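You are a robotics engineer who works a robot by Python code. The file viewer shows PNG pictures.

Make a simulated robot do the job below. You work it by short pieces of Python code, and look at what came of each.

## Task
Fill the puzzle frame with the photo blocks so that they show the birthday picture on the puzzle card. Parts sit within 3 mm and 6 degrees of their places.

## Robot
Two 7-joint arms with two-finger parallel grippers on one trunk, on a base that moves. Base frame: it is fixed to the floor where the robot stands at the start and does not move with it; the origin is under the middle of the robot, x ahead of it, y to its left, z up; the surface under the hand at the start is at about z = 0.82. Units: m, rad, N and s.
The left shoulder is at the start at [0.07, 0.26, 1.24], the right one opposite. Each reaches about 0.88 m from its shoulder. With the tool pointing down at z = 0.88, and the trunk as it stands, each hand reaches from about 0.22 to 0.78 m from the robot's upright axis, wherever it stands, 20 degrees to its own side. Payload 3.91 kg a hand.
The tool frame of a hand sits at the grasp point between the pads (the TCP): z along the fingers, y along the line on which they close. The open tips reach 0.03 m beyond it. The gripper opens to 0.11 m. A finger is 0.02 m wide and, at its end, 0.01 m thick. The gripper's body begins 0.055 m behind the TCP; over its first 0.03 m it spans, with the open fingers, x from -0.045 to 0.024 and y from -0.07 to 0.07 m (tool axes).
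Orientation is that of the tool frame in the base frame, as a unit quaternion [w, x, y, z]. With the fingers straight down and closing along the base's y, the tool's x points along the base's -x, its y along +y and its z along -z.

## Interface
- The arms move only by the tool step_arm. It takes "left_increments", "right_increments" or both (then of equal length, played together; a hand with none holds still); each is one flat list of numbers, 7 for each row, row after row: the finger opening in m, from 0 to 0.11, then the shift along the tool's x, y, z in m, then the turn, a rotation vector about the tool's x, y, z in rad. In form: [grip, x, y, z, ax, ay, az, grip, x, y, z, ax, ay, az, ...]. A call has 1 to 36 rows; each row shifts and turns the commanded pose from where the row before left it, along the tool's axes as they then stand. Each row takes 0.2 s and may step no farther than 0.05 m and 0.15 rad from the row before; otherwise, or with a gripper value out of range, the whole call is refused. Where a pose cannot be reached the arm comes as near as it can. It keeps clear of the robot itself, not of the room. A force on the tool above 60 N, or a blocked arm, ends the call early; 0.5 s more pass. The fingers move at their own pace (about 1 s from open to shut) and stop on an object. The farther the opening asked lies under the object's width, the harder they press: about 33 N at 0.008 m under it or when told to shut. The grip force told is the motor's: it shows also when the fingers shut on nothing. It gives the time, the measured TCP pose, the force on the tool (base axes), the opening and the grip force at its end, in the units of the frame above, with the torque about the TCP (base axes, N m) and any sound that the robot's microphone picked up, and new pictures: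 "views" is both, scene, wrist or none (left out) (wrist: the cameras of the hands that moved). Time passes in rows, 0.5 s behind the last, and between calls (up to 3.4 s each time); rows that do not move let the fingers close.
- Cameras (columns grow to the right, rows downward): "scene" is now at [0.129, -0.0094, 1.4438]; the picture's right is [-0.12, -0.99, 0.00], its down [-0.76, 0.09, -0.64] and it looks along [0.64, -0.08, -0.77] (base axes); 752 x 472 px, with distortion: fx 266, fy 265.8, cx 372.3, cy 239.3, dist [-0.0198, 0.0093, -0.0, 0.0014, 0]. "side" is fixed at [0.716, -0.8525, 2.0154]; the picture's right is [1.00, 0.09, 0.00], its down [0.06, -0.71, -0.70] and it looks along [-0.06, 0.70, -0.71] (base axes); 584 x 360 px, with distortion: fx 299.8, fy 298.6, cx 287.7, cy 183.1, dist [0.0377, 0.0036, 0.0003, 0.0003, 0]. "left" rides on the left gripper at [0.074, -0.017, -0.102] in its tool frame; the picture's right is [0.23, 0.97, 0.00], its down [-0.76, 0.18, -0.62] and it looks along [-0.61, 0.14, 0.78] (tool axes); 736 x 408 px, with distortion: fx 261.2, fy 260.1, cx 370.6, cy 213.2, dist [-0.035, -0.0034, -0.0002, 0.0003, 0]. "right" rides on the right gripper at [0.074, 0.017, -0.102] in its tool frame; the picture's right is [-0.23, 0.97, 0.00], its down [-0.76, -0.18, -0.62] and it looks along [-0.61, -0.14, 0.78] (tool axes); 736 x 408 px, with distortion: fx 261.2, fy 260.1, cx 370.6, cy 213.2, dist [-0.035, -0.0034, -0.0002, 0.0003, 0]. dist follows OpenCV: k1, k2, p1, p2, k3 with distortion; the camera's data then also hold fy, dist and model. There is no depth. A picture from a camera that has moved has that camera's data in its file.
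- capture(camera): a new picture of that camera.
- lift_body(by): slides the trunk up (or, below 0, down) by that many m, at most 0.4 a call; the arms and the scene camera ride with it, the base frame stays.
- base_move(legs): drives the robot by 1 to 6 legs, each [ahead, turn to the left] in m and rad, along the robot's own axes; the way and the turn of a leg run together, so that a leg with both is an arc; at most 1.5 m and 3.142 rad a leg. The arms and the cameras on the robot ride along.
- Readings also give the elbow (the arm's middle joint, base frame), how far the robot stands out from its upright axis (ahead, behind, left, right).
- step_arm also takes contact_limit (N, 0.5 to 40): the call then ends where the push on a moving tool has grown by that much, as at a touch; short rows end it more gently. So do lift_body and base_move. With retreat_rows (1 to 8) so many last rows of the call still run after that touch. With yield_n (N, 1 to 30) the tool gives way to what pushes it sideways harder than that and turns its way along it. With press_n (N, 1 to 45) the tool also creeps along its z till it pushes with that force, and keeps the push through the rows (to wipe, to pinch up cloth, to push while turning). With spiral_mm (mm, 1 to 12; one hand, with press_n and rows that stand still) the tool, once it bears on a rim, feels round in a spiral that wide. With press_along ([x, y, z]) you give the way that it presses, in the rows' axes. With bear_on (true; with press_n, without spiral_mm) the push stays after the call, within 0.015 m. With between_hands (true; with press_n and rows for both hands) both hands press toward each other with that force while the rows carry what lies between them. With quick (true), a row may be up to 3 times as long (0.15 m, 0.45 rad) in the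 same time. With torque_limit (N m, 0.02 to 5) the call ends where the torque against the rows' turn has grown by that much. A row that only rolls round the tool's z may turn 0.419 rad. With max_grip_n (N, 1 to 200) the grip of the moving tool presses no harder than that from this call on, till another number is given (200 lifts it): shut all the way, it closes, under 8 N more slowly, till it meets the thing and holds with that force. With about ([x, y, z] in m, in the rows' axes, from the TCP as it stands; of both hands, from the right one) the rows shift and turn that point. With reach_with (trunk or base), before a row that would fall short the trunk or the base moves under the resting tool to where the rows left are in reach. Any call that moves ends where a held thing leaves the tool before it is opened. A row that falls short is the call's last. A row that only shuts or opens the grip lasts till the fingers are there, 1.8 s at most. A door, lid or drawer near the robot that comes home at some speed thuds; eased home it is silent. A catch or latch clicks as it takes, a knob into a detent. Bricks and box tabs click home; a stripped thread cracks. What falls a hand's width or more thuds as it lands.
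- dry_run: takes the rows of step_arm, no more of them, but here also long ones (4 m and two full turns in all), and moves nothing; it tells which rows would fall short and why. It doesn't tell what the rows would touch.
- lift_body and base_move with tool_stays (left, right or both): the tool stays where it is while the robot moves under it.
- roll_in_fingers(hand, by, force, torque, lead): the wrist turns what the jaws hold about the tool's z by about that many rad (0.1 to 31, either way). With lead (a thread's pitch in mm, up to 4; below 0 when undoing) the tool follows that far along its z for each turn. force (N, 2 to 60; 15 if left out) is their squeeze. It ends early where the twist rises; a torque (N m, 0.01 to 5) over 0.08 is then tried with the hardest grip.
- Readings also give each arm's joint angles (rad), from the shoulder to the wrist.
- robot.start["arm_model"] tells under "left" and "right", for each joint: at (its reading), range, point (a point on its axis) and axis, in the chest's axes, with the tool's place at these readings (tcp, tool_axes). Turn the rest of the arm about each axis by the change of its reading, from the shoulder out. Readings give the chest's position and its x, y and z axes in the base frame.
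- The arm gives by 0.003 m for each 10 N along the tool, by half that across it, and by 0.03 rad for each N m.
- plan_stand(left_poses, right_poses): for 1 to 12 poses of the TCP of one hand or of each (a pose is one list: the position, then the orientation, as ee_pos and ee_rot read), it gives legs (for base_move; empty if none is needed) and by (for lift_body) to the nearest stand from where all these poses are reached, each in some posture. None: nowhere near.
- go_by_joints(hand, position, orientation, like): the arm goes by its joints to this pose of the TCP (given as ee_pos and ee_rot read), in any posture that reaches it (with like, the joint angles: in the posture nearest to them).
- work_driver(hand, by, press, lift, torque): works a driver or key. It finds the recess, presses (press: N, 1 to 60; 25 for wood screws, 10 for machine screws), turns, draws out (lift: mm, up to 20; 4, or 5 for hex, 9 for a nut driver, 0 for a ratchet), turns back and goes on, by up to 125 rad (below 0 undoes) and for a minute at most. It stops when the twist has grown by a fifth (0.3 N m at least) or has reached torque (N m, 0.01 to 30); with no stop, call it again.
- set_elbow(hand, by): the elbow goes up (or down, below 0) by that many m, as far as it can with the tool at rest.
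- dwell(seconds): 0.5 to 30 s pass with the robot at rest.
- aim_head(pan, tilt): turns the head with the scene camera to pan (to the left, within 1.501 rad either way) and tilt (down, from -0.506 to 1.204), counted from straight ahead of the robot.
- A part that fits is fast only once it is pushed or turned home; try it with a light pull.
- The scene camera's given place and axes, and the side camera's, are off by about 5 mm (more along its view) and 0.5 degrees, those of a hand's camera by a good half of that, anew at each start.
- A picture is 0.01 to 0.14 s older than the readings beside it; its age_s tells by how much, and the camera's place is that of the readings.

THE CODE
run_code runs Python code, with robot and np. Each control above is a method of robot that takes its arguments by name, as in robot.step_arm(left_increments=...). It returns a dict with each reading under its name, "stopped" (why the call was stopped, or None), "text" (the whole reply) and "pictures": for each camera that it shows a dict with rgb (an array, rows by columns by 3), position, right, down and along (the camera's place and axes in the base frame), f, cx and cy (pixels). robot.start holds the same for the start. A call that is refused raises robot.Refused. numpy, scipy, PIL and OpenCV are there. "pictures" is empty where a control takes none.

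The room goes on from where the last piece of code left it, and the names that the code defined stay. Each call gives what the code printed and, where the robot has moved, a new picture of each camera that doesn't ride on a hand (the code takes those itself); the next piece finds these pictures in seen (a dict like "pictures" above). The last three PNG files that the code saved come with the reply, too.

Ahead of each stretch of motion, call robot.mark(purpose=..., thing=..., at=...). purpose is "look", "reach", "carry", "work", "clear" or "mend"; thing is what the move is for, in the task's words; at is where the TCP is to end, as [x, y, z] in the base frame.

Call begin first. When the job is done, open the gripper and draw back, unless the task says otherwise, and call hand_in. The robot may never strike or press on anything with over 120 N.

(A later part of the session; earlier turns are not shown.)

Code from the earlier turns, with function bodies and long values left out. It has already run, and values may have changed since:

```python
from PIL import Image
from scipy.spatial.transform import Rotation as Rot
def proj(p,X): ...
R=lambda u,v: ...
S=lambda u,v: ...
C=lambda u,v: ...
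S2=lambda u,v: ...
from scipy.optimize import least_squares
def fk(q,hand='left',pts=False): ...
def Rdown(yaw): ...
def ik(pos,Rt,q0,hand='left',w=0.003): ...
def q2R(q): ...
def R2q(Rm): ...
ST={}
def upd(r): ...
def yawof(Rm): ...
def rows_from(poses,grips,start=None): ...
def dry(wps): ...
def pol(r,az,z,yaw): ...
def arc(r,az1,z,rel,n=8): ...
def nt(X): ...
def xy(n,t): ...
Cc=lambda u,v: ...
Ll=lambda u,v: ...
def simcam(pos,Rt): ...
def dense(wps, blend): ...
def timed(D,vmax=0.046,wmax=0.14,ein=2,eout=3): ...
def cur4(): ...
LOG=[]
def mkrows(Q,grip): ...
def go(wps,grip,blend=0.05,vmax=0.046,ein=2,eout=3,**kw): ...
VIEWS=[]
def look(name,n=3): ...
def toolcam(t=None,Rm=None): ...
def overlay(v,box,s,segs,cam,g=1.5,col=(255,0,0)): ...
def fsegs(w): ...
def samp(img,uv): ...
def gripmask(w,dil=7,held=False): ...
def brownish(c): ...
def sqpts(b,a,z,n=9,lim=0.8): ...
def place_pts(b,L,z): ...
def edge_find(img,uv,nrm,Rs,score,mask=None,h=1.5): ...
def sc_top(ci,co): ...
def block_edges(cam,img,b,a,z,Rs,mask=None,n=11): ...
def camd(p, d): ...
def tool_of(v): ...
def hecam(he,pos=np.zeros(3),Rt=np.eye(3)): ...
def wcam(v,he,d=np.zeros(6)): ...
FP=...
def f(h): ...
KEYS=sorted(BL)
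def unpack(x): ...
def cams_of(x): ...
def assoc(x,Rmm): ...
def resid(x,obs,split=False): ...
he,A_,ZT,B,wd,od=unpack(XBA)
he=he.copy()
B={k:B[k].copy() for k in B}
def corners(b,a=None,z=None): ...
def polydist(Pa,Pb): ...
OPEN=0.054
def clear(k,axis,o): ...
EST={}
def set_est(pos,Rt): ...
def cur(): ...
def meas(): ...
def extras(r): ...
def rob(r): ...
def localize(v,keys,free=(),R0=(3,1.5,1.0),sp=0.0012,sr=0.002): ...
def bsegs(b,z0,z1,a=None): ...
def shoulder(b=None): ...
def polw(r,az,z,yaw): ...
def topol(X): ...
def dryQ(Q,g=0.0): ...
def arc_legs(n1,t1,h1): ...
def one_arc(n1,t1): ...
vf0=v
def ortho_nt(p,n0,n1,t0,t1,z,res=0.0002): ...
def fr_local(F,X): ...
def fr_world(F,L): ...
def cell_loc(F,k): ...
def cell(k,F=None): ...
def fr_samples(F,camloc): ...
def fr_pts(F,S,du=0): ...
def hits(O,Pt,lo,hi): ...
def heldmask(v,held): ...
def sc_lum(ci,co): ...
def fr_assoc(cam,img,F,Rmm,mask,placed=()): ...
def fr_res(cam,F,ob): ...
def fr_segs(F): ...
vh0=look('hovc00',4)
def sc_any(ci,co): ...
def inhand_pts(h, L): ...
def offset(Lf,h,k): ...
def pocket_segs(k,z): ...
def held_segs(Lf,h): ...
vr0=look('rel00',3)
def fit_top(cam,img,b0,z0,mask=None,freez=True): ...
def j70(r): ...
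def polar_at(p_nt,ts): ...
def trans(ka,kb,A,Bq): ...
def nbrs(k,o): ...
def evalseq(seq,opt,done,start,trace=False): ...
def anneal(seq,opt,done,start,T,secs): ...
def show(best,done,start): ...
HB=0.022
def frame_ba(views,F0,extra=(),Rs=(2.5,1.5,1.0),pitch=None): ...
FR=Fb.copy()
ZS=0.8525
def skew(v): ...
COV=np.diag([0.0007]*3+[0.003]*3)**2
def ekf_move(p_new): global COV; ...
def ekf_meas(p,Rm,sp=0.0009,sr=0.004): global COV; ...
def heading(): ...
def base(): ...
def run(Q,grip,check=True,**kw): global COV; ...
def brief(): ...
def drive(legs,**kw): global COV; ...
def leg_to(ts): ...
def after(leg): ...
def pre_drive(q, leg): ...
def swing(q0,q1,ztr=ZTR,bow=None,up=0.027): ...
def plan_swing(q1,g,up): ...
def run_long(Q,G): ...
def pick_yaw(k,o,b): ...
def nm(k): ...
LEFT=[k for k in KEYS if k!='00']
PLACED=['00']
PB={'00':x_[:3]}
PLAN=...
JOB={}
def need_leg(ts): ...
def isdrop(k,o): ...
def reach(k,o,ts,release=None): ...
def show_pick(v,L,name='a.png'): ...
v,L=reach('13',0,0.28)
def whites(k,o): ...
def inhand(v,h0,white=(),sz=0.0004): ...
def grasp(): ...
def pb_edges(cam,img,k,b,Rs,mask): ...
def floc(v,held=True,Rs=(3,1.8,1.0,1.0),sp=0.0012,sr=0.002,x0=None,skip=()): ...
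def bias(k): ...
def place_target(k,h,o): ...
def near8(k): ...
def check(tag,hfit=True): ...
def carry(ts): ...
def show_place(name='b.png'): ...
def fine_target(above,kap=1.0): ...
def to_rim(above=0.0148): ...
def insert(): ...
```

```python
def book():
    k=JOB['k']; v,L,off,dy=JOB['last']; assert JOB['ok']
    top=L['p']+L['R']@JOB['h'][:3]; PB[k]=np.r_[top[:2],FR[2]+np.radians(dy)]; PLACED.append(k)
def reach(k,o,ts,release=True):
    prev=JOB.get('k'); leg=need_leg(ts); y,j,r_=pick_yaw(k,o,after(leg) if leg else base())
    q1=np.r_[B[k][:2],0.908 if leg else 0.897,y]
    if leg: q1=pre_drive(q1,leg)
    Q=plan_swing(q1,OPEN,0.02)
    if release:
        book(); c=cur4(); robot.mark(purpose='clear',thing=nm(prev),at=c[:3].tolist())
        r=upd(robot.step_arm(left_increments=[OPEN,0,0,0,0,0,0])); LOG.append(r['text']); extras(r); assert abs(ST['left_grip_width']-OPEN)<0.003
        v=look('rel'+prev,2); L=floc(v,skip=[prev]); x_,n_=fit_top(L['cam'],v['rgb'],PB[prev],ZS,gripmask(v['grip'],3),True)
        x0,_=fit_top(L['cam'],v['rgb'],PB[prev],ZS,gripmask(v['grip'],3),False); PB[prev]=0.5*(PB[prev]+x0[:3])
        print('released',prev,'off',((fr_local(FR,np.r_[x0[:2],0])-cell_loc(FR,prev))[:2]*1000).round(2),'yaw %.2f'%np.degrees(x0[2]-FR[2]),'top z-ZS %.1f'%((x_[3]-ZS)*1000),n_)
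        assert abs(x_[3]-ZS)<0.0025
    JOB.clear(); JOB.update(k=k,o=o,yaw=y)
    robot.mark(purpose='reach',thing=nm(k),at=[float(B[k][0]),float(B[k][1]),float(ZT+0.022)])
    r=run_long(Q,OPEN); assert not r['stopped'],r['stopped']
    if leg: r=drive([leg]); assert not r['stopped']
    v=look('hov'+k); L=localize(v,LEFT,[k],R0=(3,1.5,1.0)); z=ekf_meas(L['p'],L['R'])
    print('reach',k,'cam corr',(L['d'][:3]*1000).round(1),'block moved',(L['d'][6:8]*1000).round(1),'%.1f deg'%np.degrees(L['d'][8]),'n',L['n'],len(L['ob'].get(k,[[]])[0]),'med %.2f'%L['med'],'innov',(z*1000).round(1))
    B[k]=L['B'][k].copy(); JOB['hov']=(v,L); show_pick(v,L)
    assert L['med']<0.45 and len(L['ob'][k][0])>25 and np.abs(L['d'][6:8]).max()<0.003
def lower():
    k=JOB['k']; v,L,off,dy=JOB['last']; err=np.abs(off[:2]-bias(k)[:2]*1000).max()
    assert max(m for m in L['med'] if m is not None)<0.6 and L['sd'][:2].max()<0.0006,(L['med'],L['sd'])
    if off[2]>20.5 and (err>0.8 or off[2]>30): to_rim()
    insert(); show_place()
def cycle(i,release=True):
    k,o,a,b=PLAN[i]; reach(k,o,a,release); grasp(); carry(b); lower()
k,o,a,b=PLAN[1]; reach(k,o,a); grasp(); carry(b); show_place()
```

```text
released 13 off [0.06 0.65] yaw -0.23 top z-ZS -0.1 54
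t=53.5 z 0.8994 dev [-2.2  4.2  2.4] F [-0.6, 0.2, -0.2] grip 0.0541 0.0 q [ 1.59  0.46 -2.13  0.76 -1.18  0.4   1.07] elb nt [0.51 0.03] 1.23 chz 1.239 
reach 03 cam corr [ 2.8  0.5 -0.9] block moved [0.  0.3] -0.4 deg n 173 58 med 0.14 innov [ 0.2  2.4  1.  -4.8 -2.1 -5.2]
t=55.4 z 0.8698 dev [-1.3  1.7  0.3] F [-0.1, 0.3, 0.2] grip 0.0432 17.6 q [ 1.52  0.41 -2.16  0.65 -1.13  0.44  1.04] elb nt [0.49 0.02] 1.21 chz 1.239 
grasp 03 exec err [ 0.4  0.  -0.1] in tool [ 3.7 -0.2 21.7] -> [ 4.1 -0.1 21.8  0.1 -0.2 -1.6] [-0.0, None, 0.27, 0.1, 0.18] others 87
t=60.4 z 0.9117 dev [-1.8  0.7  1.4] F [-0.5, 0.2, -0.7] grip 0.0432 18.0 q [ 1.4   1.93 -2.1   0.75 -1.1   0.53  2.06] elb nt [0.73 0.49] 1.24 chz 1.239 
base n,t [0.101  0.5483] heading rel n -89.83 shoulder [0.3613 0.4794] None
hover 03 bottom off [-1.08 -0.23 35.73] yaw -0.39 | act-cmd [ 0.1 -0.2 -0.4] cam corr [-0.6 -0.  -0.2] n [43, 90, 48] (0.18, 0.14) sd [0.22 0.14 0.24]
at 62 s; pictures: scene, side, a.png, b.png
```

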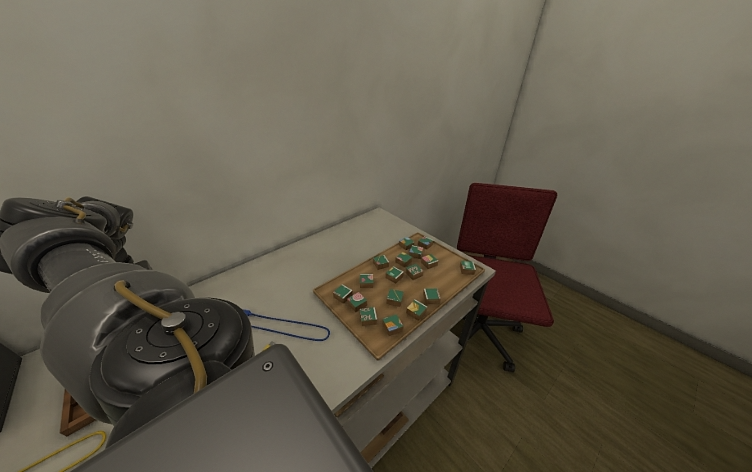

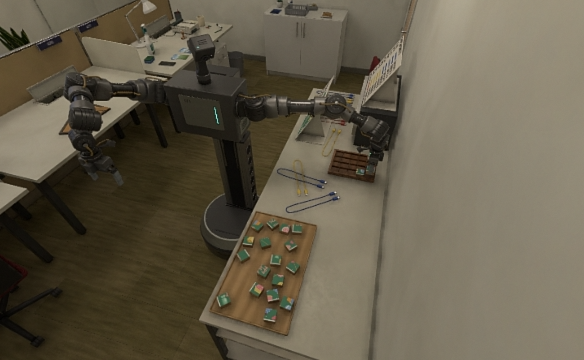

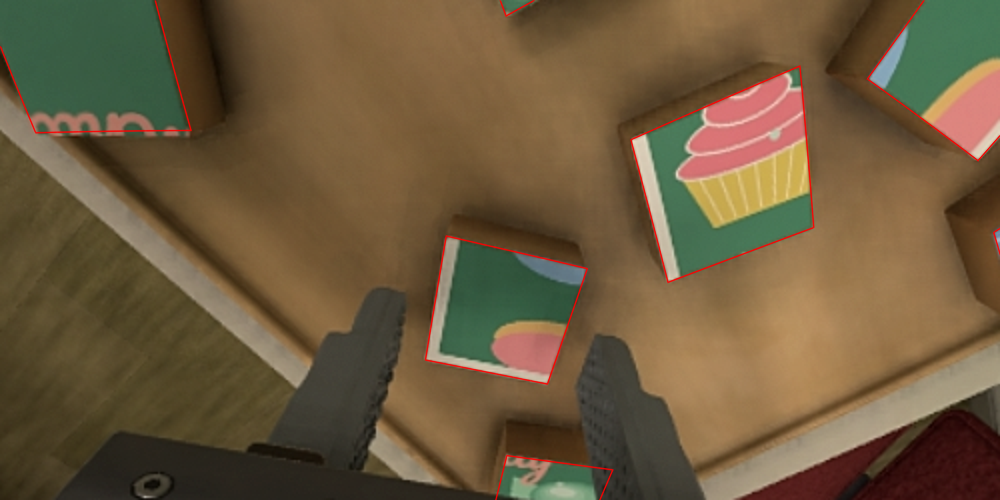

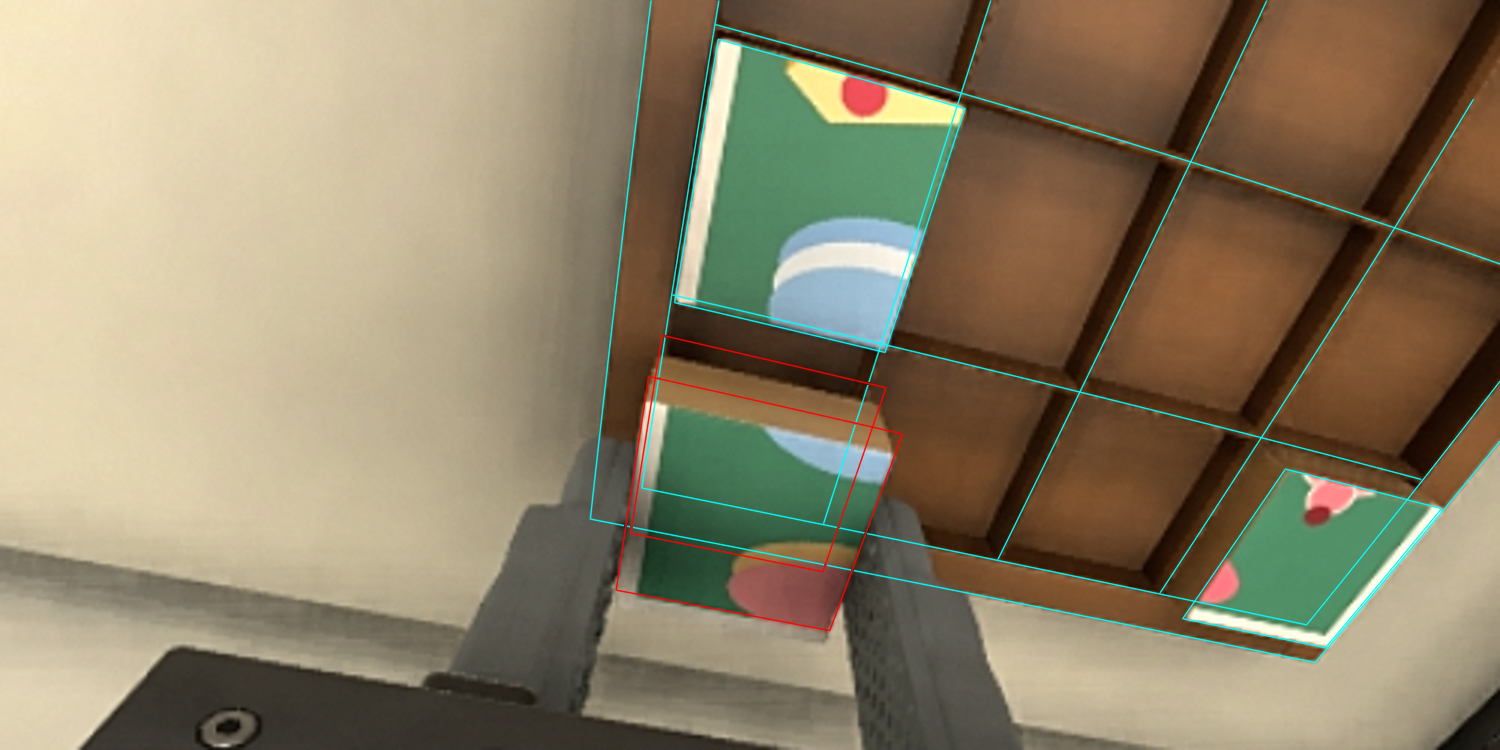

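```python
def inhand_x(v,z):
    # coarse search for the near top edge (picture inside, wood outside)
    tc=hecam(he); ys=np.linspace(-0.8,0.8,21)*A_/2; xs=np.arange(-0.006,0.006,0.0001); sc=[]
    for x_ in xs:
        ci=samp(v['rgb'],proj(tc,np.c_[np.full(21,x_+A_/2-0.0007),ys,np.full(21,z)])); co=samp(v['rgb'],proj(tc,np.c_[np.full(21,x_+A_/2+0.0007),ys,np.full(21,z)]))
        sc.append(np.mean(np.minimum(np.linalg.norm(ci-co,axis=1),70)*(1-brownish(ci))*brownish(co)))
    sc=np.array(sc); w=np.maximum(sc-0.8*sc.max(),0)*(np.abs(xs-xs[sc.argmax()])<0.0015); return float((xs*w).sum()/w.sum()),float(sc.max())
def grasp():
    k,o=JOB['k'],JOB['o']; v,L=JOB['hov']; g=0.0063 if isdrop(k,o) else 0.008
    y=B[k][2]-o*np.pi/2; y+=2*np.pi*round((JOB['yaw']-y)/(2*np.pi))
    tg=np.r_[np.r_[B[k][:2],ZT+0.03-g]-0.5*(L['p']-EST['p']),y]; c=cur4()
    robot.mark(purpose='reach',thing=nm(k),at=tg[:3].tolist())
    mid=tg.copy(); mid[2]=ZT+0.03+0.5*(c[2]-ZT-0.03)*0.7
    Q=timed(dense([c,mid,tg],0.008),vmax=0.024,ein=1,eout=2)
    Q=np.vstack([Q,Q[-1],Q[-1]]); G=np.full(len(Q),OPEN); G[-1]=0.0
    r=run(Q,G); assert not r['stopped']; assert 0.040<ST['left_grip_width']<0.046,ST['left_grip_width']
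    LEFT.remove(k); JOB['pred']=EST['p']+0.7*(L['p']-JOB['cmdhov']) if 'cmdhov' in JOB else EST['p'].copy()
    measure_grip(look('grip'+k))
def localize(v,keys,free=(),R0=(3,1.5,1.0),sp=0.0012,sr=0.002,held=False,pred=None):
    m=heldmask(v,held); keys=list(keys); free=[k for k in free if k in keys]
    x=np.zeros(6+3*len(free)); pos,Rt=tool_of(v); xp=np.zeros(3)
    if pred is not None: xp=0.7*(pred-pos); x[:3]=xp; sp=0.0007
    def Bs(x):
        D={k:B[k] for k in keys}
        for i,k in enumerate(free): D[k]=B[k]+x[6+3*i:9+3*i]
        return D
    for Rmm in R0:
        cam=wcam(v,he,x[:6]); D=Bs(x); ob={}
        for k in keys:
            c=np.r_[D[k][:2],ZT]; u=proj(cam,c)
            if not(-80<u[0]<816 and -80<u[1]<330): continue
            pxmm=np.linalg.norm(proj(cam,c+[0,0.001,0])-u)
            o=block_edges(cam,v['rgb'],D[k],A_,ZT,float(np.clip(Rmm*pxmm,1.5,8)),m,n=15 if k in free else 9)
            if len(o[0]): ob[k]=o
        def f(x,raw=False):
            cam=wcam(v,he,x[:6]); D=Bs(x)
            r=np.concatenate([((proj(cam,place_pts(D[k],L*A_,ZT))-E)*N).sum(1) for k,(L,E,N) in ob.items()]+[np.zeros(0)])
            if raw: return r
            return np.r_[rob(r/0.7),(x[:3]-xp)/sp,x[3:6]/sr,(x[6:].reshape(-1,3)/[0.001,0.001,0.03]).ravel()]
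        x=least_squares(f,x,x_scale=0.001).x
    r=f(x,True)
    return dict(p=pos+x[:3],R=Rot.from_rotvec(x[3:6]).as_matrix()@Rt,B=Bs(x),d=x,n=len(r),med=float(np.median(np.abs(r))) if len(r) else 0.0,cam=wcam(v,he,x[:6]),ob=ob)
def measure_grip(v,upd_=True):
    k,o=JOB['k'],JOB['o']; L2=localize(v,LEFT,R0=(2.5,1.5,1.0),held=True,pred=JOB.get('pred'))
    t=L2['R'].T@(np.r_[B[k][:2],ZT]-L2['p']); x0,q=inhand_x(v,t[2])
    h,res_=inhand(v,np.r_[x0,0,t[2],0,0,0],whites(k,o),0.0003 if L2['n']>30 else 0.0006)
    print('grasp',k,'exec err',((L2['p']-EST['p'])*1000).round(1),'in tool',(t*1000).round(1),'coarse x %.1f q %.0f'%(x0*1000,q),'->',(h*1000).round(1),res_,'others',L2['n'],'%.2f'%L2['med'])
    if upd_: ekf_meas(L2['p'],L2['R'])
    JOB['h']=h; JOB['grip']=(v,L2); assert abs(h[0]-t[0])<0.0015 and q>15
measure_grip(JOB['grip'][0],False)
v=JOB['last'][0]; print(inhand_x(v,JOB['h'][2]))
v,L=check('hover2'); show_place()
```

```text
grasp 03 exec err [-595.4 -702.   -39.2] in tool [ 4.5  1.6 23.3] coarse x -0.5 q 49 -> [-0.5  0.  23.2  0.1  0.6 -6. ] [0.04, None, -0.46, -0.06, -0.94] others 40 0.43
Traceback (most recent call last):
  File "code44", line 51, in <module>
    measure_grip(JOB['grip'][0],False)
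    ~~~~~~~~~~~~^^^^^^^^^^^^^^^^^^^^^^
  File "code44", line 50, in measure_grip
    JOB['h']=h; JOB['grip']=(v,L2); assert abs(h[0]-t[0])<0.0015 and q>15
                                           ^^^^^^^^^^^^^^^^^^^^^^^^^^^^^^
AssertionError
at 62 s; pictures: none, as the robot has not moved
```

```python
VN={w['name']:w for w in VIEWS}
vg=VN['grip03']; vh,Lh=JOB['hov']
keys=LEFT
predg=np.r_[B['03'][:2],ZT+0.022]
L2=localize(vg,LEFT,R0=(2.5,1.5,1.0),held=True,pred=predg); print(L2['d'],L2['n'],L2['med'],L2['R'].T@(np.r_[B['03'][:2],ZT]-L2['p']),{k:len(o[0]) for k,o in L2['ob'].items()})
segs=[]
for q in LEFT+['03']:
    X=corners(B[q]); segs+=[(X[i],X[(i+1)%4]) for i in range(4)]
Image.fromarray(np.vstack([overlay(vg,(0,0,736,260),2,segs,L2['cam'],1.4),overlay(vh,(0,0,736,260),2,segs,Lh['cam'],1.4)])).save('a.png')
```

```text
[ 0.0036  0.0003 -0.0019 -0.0018 -0.0003 -0.0013] 87 0.2552966232973753 [ 0.0001 -0.0004  0.0217] {'01': 18, '02': 20, '10': 34, '41': 15}
at 62 s; pictures: a.png
```

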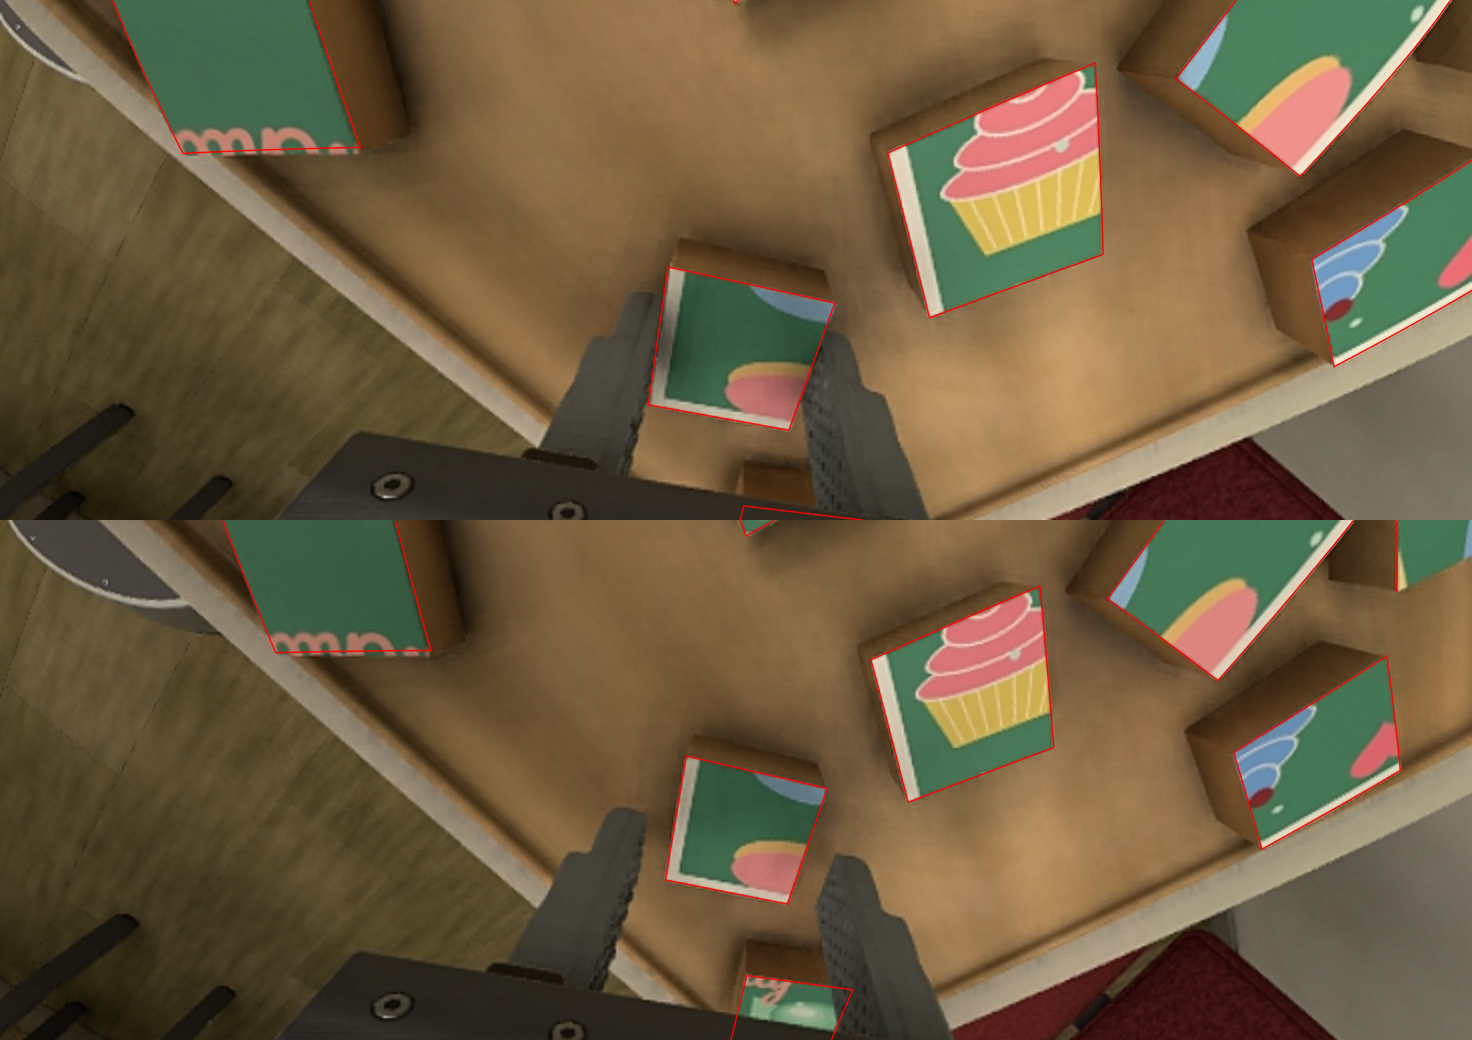

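```python
REM={'start':[], 'card':[], 'tray0':[], 'hov00b':[], 'grip00':['00'],'carry1':['00'],'hov13':['00'],'grip13':['00','13'],'hov03':['00','13'],'grip03':['00','13','03']}
def tray_ba(REM,he0,B_,D0,Rs=(2,1.2)):
    names=list(REM); vs=[VN[n] for n in names]
    x=np.r_[he0,A_,ZT,np.concatenate([B_[k] for k in KEYS]),np.concatenate([D0[n] for n in names])]
    ms=[heldmask(v,n.startswith(('grip','carry'))) for v,n in zip(vs,names)]
    for Rmm in Rs:
        obs=[]
        for i,(v,n) in enumerate(zip(vs,names)):
            cam=wcam(v,x[:6],x[68+6*i:74+6*i]); Ls=[];E=[];N=[];I=[]
            for j,k in enumerate(KEYS):
                if k in REM[n]: continue
                b=x[8+3*j:11+3*j]; c=np.r_[b[:2],x[7]]; u=proj(cam,c)
                if not(-60<u[0]<796 and -60<u[1]<330): continue
                L,e,nn=block_edges(cam,v['rgb'],b,x[6],x[7],float(np.clip(Rmm*np.linalg.norm(proj(cam,c+[0,0.001,0])-u),1.5,5)),ms[i],n=7)
                Ls.append(L);E.append(e);N.append(nn);I+=[j]*len(L)
            obs.append((np.vstack(Ls),np.vstack(E),np.vstack(N),np.array(I,int)) if Ls else None)
        def f(x,raw=False):
            Bm=x[8:68].reshape(-1,3); out=[]; d=x[68:].reshape(-1,6)
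            for v,dd,o in zip(vs,d,obs):
                if o is None: out.append(np.zeros(0)); continue
                L,E,N,I=o; b=Bm[I]; c,s=np.cos(b[:,2]),np.sin(b[:,2]); a=x[6]
                out.append(((proj(wcam(v,x[:6],dd),np.c_[b[:,0]+a*(c*L[:,0]-s*L[:,1]),b[:,1]+a*(s*L[:,0]+c*L[:,1]),np.full(len(L),x[7])])-E)*N).sum(1))
            if raw: return out
            return np.r_[rob(np.concatenate(out)/0.6),np.concatenate([proj(hecam(x[:6]),X)-u for X,u in FP])/2.0,x[:3]/0.003,x[3:6]/0.005,(d[:,:3]/0.001).ravel(),(d[:,3:]/0.0015).ravel(),((Bm-np.array([B_[k] for k in KEYS]))/[0.003,0.003,0.04]).ravel()]
        s=least_squares(f,x,x_scale=0.001,max_nfev=15); x=s.x
    for n,o,d in zip(names,f(x,True),x[68:].reshape(-1,6)): print(n,len(o),round(float(np.median(np.abs(o))),2) if len(o) else None,(d*1000).round(1))
    return x
D0={}
for n in REM:
    keys=[k for k in KEYS if k not in REM[n]]
    D0[n]=localize(VN[n],keys,held=n.startswith(('grip','carry')),pred=predg if n=='grip03' else None)['d'][:6]
xx=tray_ba(REM,he,B,D0); print(he,xx[:8]); print((xx[8:68].reshape(-1,3)-np.array([B[k] for k in KEYS])).T*1000)
```

```text
start 150 0.26 [ 0.1  0.3  0.1 -0.3  0.6 -0.1]
card 77 0.1 [-0.2 -0.8  0.5 -0.6  0.2 -0.2]
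tray0 300 0.13 [-1.1  0.8  0.7  0.1  0.7  0.5]
hov00b 184 0.15 [ 0.7 -0.4  0.2 -0.3  0.  -0.6]
grip00 124 0.18 [ 0.8 -0.9  0.3  0.3 -0.2 -0.2]
carry1 85 0.12 [-0.4  0.   0.8  0.2 -0.4  0.4]
hov13 145 0.14 [-0.6  1.4 -0.3  0.2 -0.5 -1.6]
grip13 118 0.14 [ 1.2 -1.2 -1.  -0.4 -0.   0.9]
hov03 118 0.19 [ 0.8  0.1 -0.2  0.   0.2  0.7]
grip03 67 0.16 [ 1.4  0.1 -1.   0.   0.3  0. ]
[-0.0001  0.0028 -0.0033  0.008   0.0028  0.0007] [ 0.0011  0.0026 -0.0046  0.0071  0.002   0.001   0.0436  0.8499]
[[ -1.4601  -1.3582  -1.203   -1.1301  -1.3423   0.      -1.4356  -1.2767  -1.4118  -1.1839  -1.1202   0.      -0.8979  -1.1304  -1.2256  -1.1941
   -1.2098  -2.4307  -1.1568  -1.199 ]
 [  0.3603   0.8263   0.5335   0.1957   0.377    0.       0.5409   0.4942   0.3498   0.2231   0.4705   0.      -0.0624   0.2523   0.0617   0.2781
    0.1081  -0.051    0.6068   0.3752]
 [ -6.8459   7.733   -1.2524  -0.9587   1.4929   0.       3.6613   4.7283  -1.0039   0.2711  -2.1945   0.       8.3343  -7.3597   0.2859  -0.9817
   -1.2296 -29.4969  -4.2491  -4.8408]]
at 62 s; pictures: none, as the robot has not moved
```

```python
he_old=he.copy(); FR_old=FR.copy(); ZS_old=ZS
he=xx[:6].copy(); dz=xx[7]-ZT
ZT=xx[7]-0.0007            # keeps the size used so far (43.8 mm) consistent
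Bn=xx[8:68].reshape(-1,3); shf=np.median(Bn-np.array([B[k] for k in KEYS]),axis=0)
for j,k in enumerate(KEYS): B[k]=Bn[j].copy() if np.abs(Bn[j]-B[k]).max()>1e-6 else B[k]+[shf[0],shf[1],0]
VN={w['name']:w for w in VIEWS}
FV=[(vf0,True,()),(vh0,True,()),(VN['seat00'],True,()),(vr0,True,()),(VN['hover13'],True,('00',)),(VN['rim13'],True,('00',)),(VN['rel13'],True,('00','13')),(VN['hover03'],True,('00','13'))]
F0=FR.copy(); F0[0]-=0.001; F0[5:7]+=0.0013; F0[9]+=0.0013
FR,db,csb=frame_ba(FV,F0,Rs=(2.5,1.5,1),pitch=0.0475); print(FR,FR-FR_old); print((db*1000).round(1))
ZS=ZS_old+FR[5]-FR_old[5]
for k,i in(('00',3),('13',6)):
    v_=FV[i][0]; b0=PB[k]+np.r_[(FR-FR_old)[:2],0]
    x_,_=fit_top(csb[i],v_['rgb'],b0,ZS,gripmask(v_['grip'],3),True); x0,_=fit_top(csb[i],v_['rgb'],b0,ZS,gripmask(v_['grip'],3),False); PB[k]=x0[:3]
    print(k,(x_[3]-ZS)*1000,(fr_local(FR,np.r_[x0[:2],0])-cell_loc(FR,k))[:2]*1000)
print('ZT',ZT,'ZS',ZS)
JOB['pred']=localize(vg,LEFT,held=True,pred=np.r_[B['03'][:2],ZT+0.0205])['p']
measure_grip(vg,False)
v,L=check('hover3'); COV+=np.diag([0.001]*3+[0]*3)**2; ekf_meas(L['p'],L['R']); show_place()
```

```text
[ 0.9778  0.4859 -0.203   0.0475  0.0012  0.8431  0.8318  0.0116 -0.0006  0.8222] [-0.0005  0.     -0.0015 -0.      0.      0.0018  0.0018  0.0001 -0.      0.002 ]
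[[ 0.8  1.5  0.7  0.5  0.  -0.5]
 [-0.6 -0.4 -1.3  0.6  0.5 -0.5]
 [ 0.1 -1.1  0.1 -0.   0.3 -0.9]
 [ 0.2 -0.9 -0.5  0.1  0.2 -0.5]
 [ 1.1 -0.3 -0.2 -0.  -0.7  0.7]
 [-0.4  0.4  0.4  0.3 -0.1  0.7]
 [-0.7  1.1  0.2  0.6 -0.1  1. ]
 [-0.4 -0.3  0.3  0.3  0.4  0.7]]
00 -0.20757478514943362 [ 0.2456 -0.6225]
13 0.027864925103537885 [0.0795 0.5665]
ZT 0.8492261986733735 ZS 0.8543181027334334
grasp 03 exec err [-592.8 -701.8  -40.6] in tool [ 1.2 -0.2 20.4] coarse x 1.2 q 49 -> [ 1.1 -0.1 20.5  0.2  0.4 -5.7] [0.03, None, 0.24, 0.06, -0.75] others 87 0.15
hover3 03 bottom off [ 2.94 -0.23 35.6 ] yaw -0.05 | act-cmd [ 0.4 -0.4  0.2] cam corr [-0.2 -0.3  0.2] n [43, 90, 48] (0.15, 0.12) sd [0.21 0.14 0.25]
at 62 s; pictures: b.png
```

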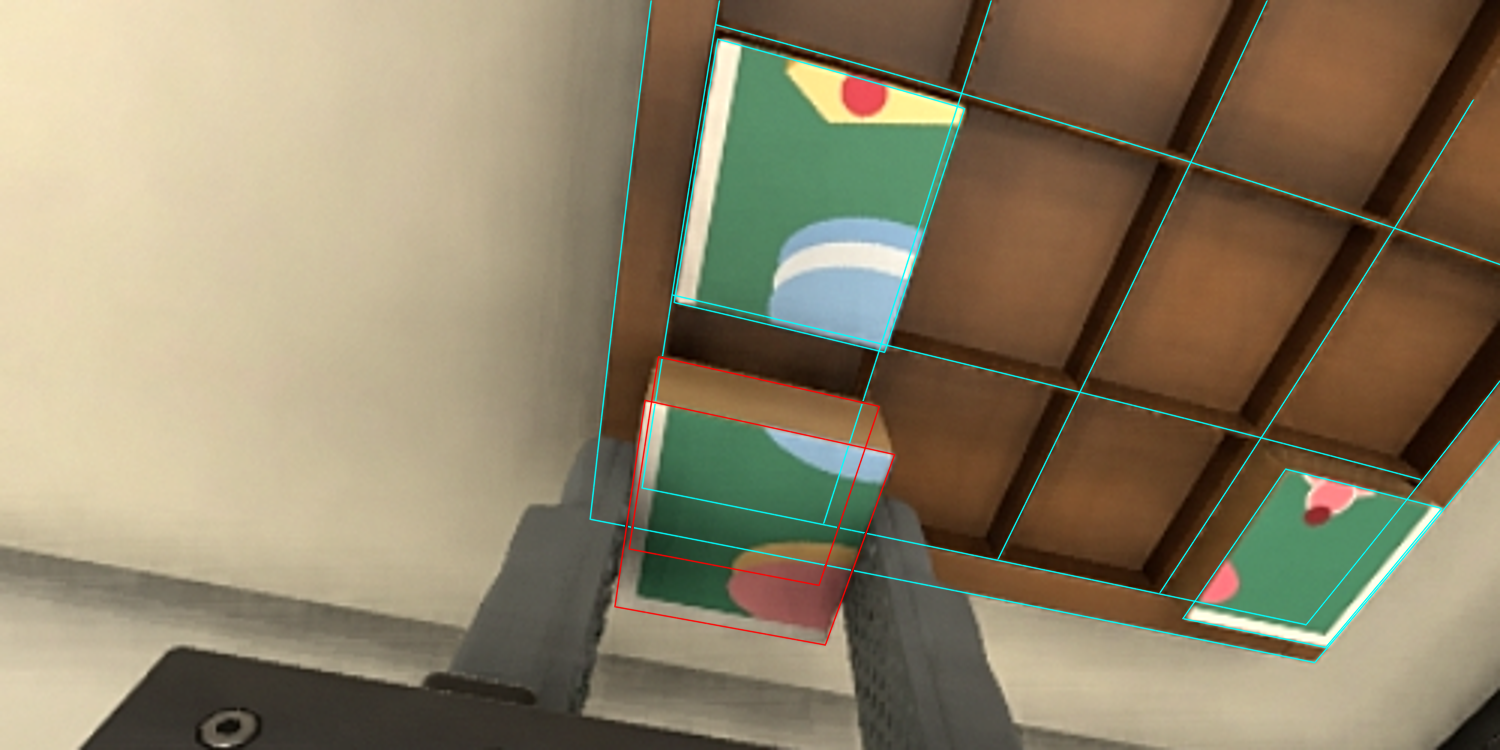

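```python
robot.mark(purpose='carry',thing=nm('03'),at=place_target('03',JOB['h'],0)[:3].tolist())
lower()
```

```text
t=63.2 z 0.8900 dev [-0.7  1.8  0.4] F [0.2, 0.0, -0.1] grip 0.0432 17.7 q [ 1.48  1.92 -2.2   0.75 -1.05  0.52  2.08] elb nt [0.72 0.59] 1.23 chz 1.238 
rim 03 bottom off [-0.23  0.51 15.46] yaw -0.10 | act-cmd [ 0.5 -0.   0.7] cam corr [-0.2 -0.8  0.4] n [42, 89, 41] (0.2, 0.21) sd [0.2  0.12 0.23]
t=64.4 z 0.8740 dev [ 0.8  1.5 -0. ] F [1.5, -1.4, 3.3] grip 0.0432 18.1 q [ 1.55  1.91 -2.31  0.74 -1.01  0.54  2.1 ] elb nt [0.73 0.59] 1.22 chz 1.238 
in 03 bottom off [-0.1  -0.13  0.07] yaw -0.20 | act-cmd [ 0.7 -0.7  0.9] cam corr [0.6 0.7 0.1] n [41, 83, 40] (0.21, 0.17) sd [0.19 0.1  0.21]
seat ok
at 64 s; pictures: scene, side, b.png
```

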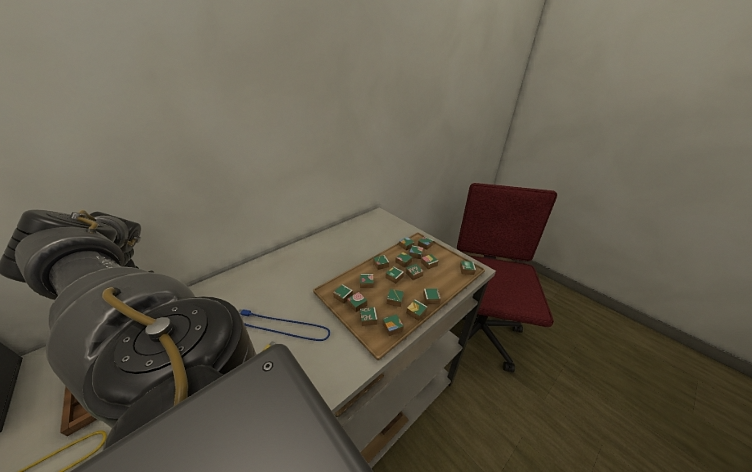

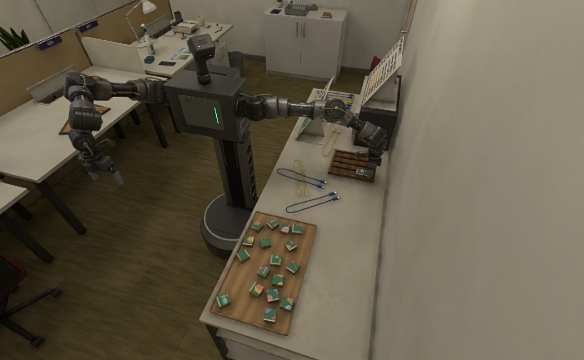

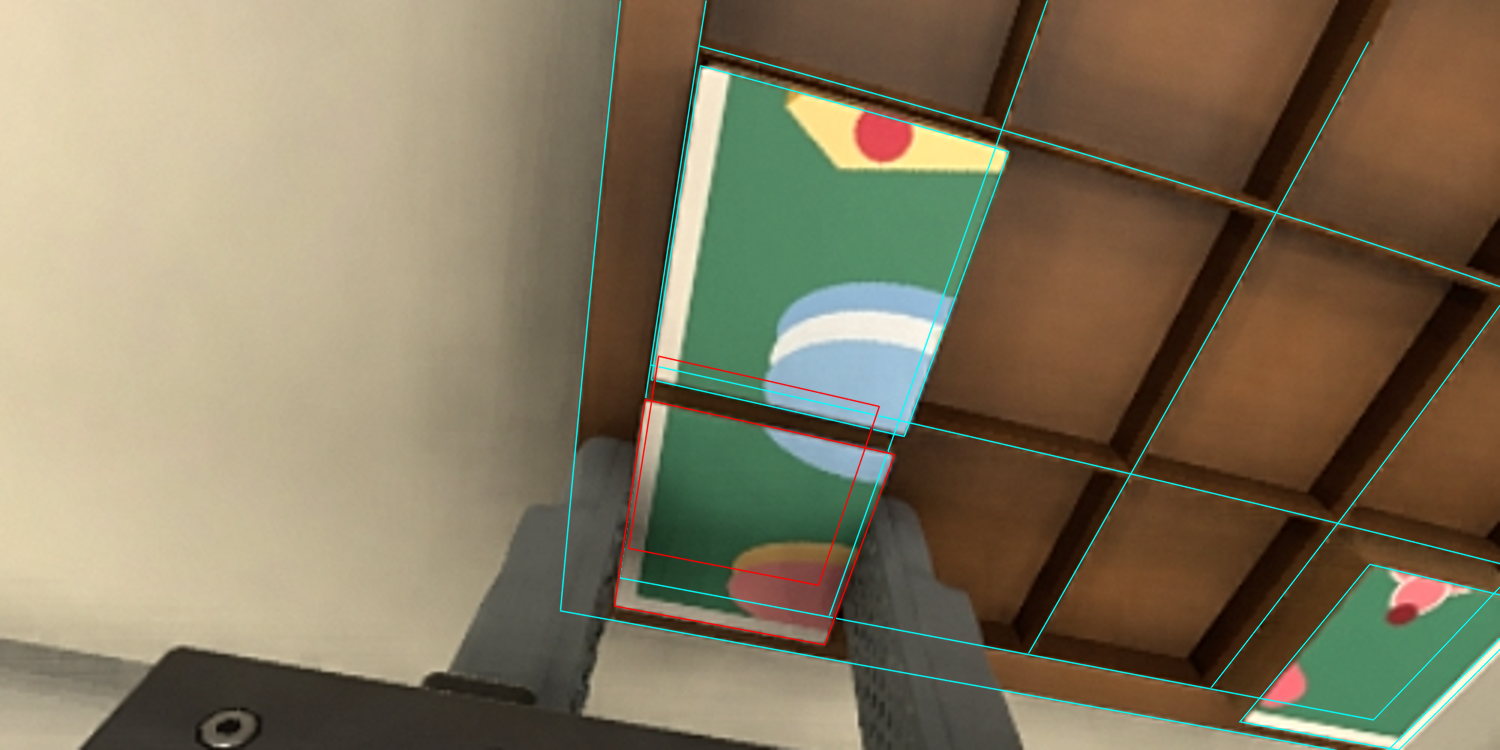

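```python
def grasp():
    k,o=JOB['k'],JOB['o']; v,L=JOB['hov']; g=0.0068 if isdrop(k,o) else 0.0085
    y=B[k][2]-o*np.pi/2; y+=2*np.pi*round((JOB['yaw']-y)/(2*np.pi)); want=np.r_[B[k][:2],ZT+0.03-g]
    tg=np.r_[want-0.7*(L['p']-EST['p']),y]; c=cur4()
    robot.mark(purpose='reach',thing=nm(k),at=tg[:3].tolist())
    mid=tg.copy(); mid[2]=ZT+0.03+0.5*(c[2]-ZT-0.03)*0.7
    Q=timed(dense([c,mid,tg],0.008),vmax=0.024,ein=1,eout=2)
    Q=np.vstack([Q,Q[-1],Q[-1]]); G=np.full(len(Q),OPEN); G[-1]=0.0
    r=run(Q,G); assert not r['stopped']; assert 0.040<ST['left_grip_width']<0.046,ST['left_grip_width']
    LEFT.remove(k); JOB['pred']=want
    measure_grip(look('grip'+k))
k,o,a,b=PLAN[2]; reach(k,o,a); grasp(); carry(b); show_place()
```

```text
released 03 off [ 0.02 -0.02] yaw 0.11 top z-ZS -0.0 52
t=69.3 z 0.8976 dev [-0.8  2.9  0.6] F [-0.7, 0.1, -0.6] grip 0.0537 0.1 q [ 1.56  1.   -1.89  1.2  -1.26  0.11  2.65] elb nt [0.67 0.25] 1.23 chz 1.244 
reach 33 cam corr [-0.4 -0.2 -0.1] block moved [-0.  -0.1] 0.1 deg n 239 51 med 0.19 innov [-1.6  2.2 -0.8  0.7  1.9  1.5]
t=71.2 z 0.8728 dev [-0.7  2.6  1.8] F [-0.4, -0.2, 1.1] grip 0.0429 18.9 q [ 1.5   0.98 -1.89  1.15 -1.21  0.12  2.62] elb nt [0.66 0.24] 1.22 chz 1.244 
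grasp 33 exec err [-0.4  0.3  0.7] in tool [ 0.2  0.3 22.5] coarse x -0.0 q 34 -> [-0.2 -0.3 22.6  0.  -0.  -0.1] [0.02, None, 0.6, 0.3, -0.85] others 194 0.20
t=75.2 z 0.8958 dev [-0.4  1.4  0.9] F [1.1, 0.1, 0.0] grip 0.0429 19.2 q [ 1.31  2.32 -1.96  1.67 -0.97  0.12  0.91] elb nt [0.66 0.72] 1.29 chz 1.238 
hover 33 bottom off [ 1.19  1.2  18.58] yaw 0.27 | act-cmd [1.2 0.3 0.6] cam corr [ 0.9 -0.4  1.1] n [97, 28, 44] (0.17, 0.1) sd [0.14 0.15 0.15]
at 75 s; pictures: scene, side, a.png, b.png
```

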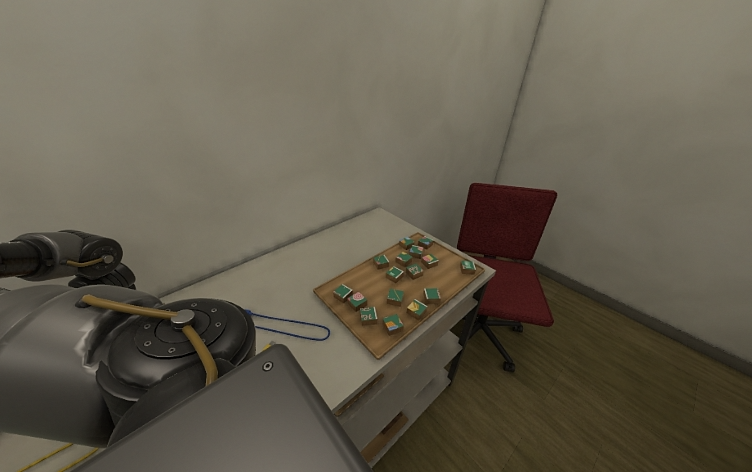

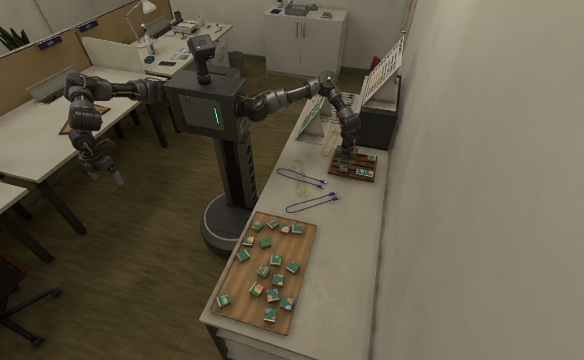

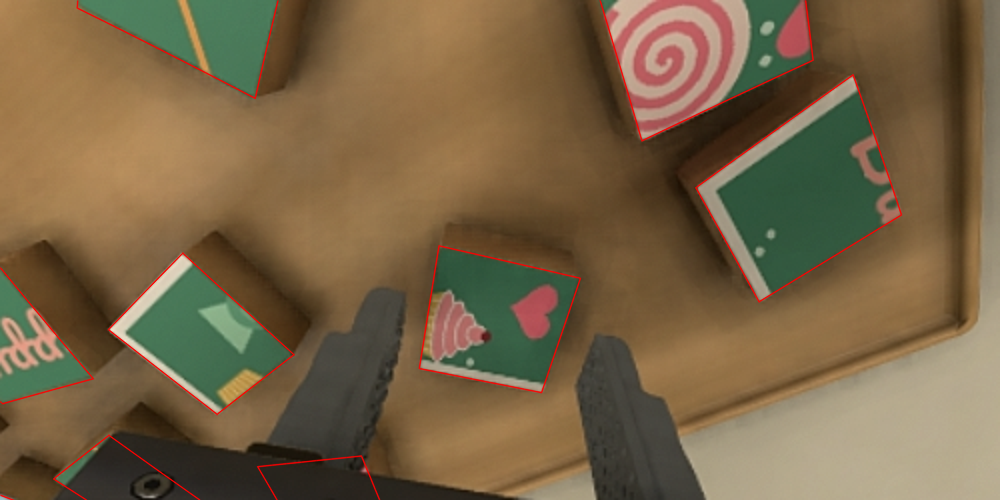

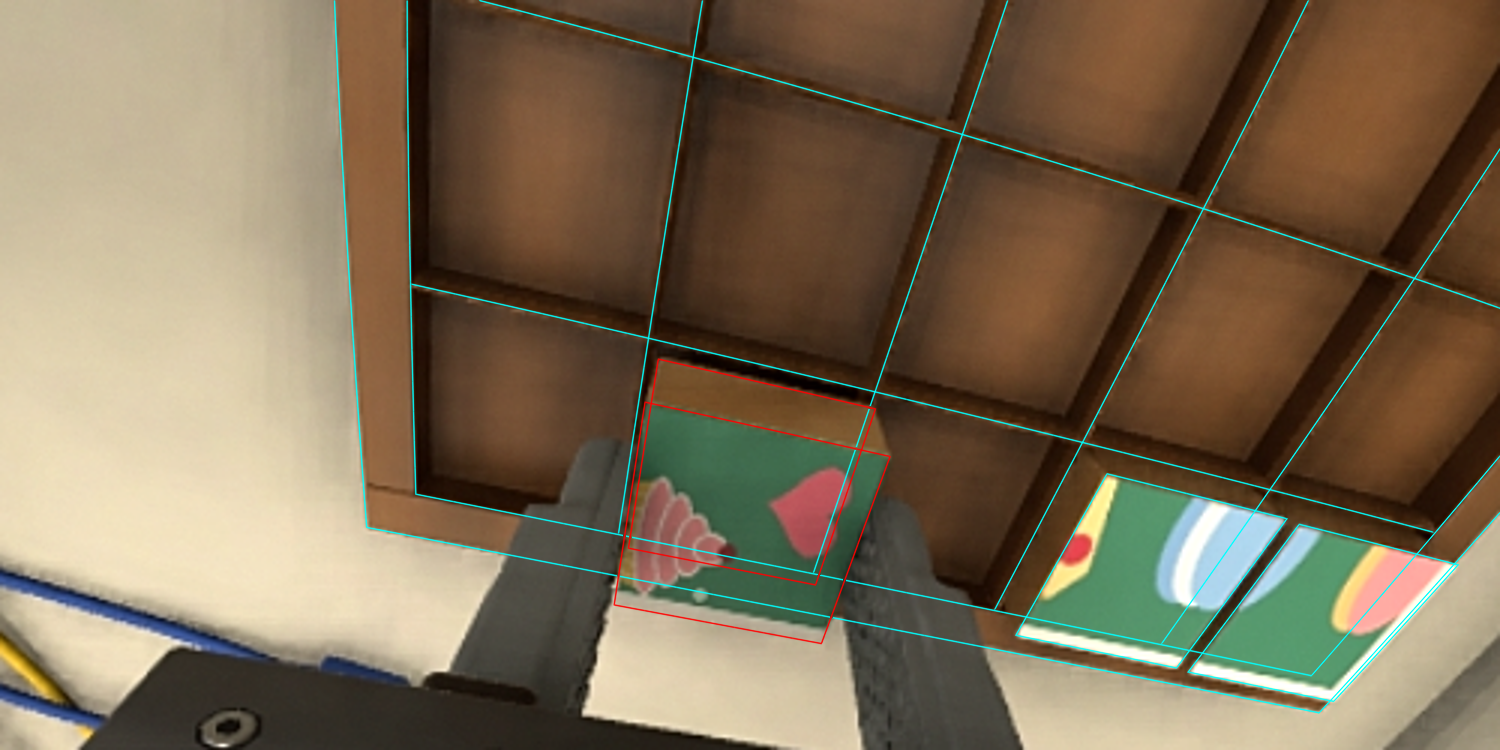

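```python
lower(); assert JOB['ok']
k,o,a,b=PLAN[3]; reach(k,o,a); grasp(); carry(b); show_place()
```

```text
>> ["stopped in row 4 (left hand): the force on the tool changed by as much as was asked; the commanded pose now lies on the row's line, as far along as the tool got"]
t=76.5 z 0.8875 dev [0.7 0.3 0.2] F [-0.2, 0.2, -0.9] grip 0.0429 19.1 q [ 1.32  2.31 -1.99  1.66 -0.96  0.11  0.9 ] elb nt [0.66 0.71] 1.29 chz 1.238 STOPPED
in 33 bottom off [ 0.47 -0.42 11.04] yaw -0.25 | act-cmd [ 1.1 -0.9  0.7] cam corr [ 1.  -0.2  0.8] n [96, 27, 47] (0.16, 0.1) sd [0.13 0.14 0.14]
seat NOT IN
Traceback (most recent call last):
  File "code50", line 2, in <module>
    lower(); assert JOB['ok']
                    ~~~^^^^^^
AssertionError
at 76 s; pictures: scene, side, b.png
```

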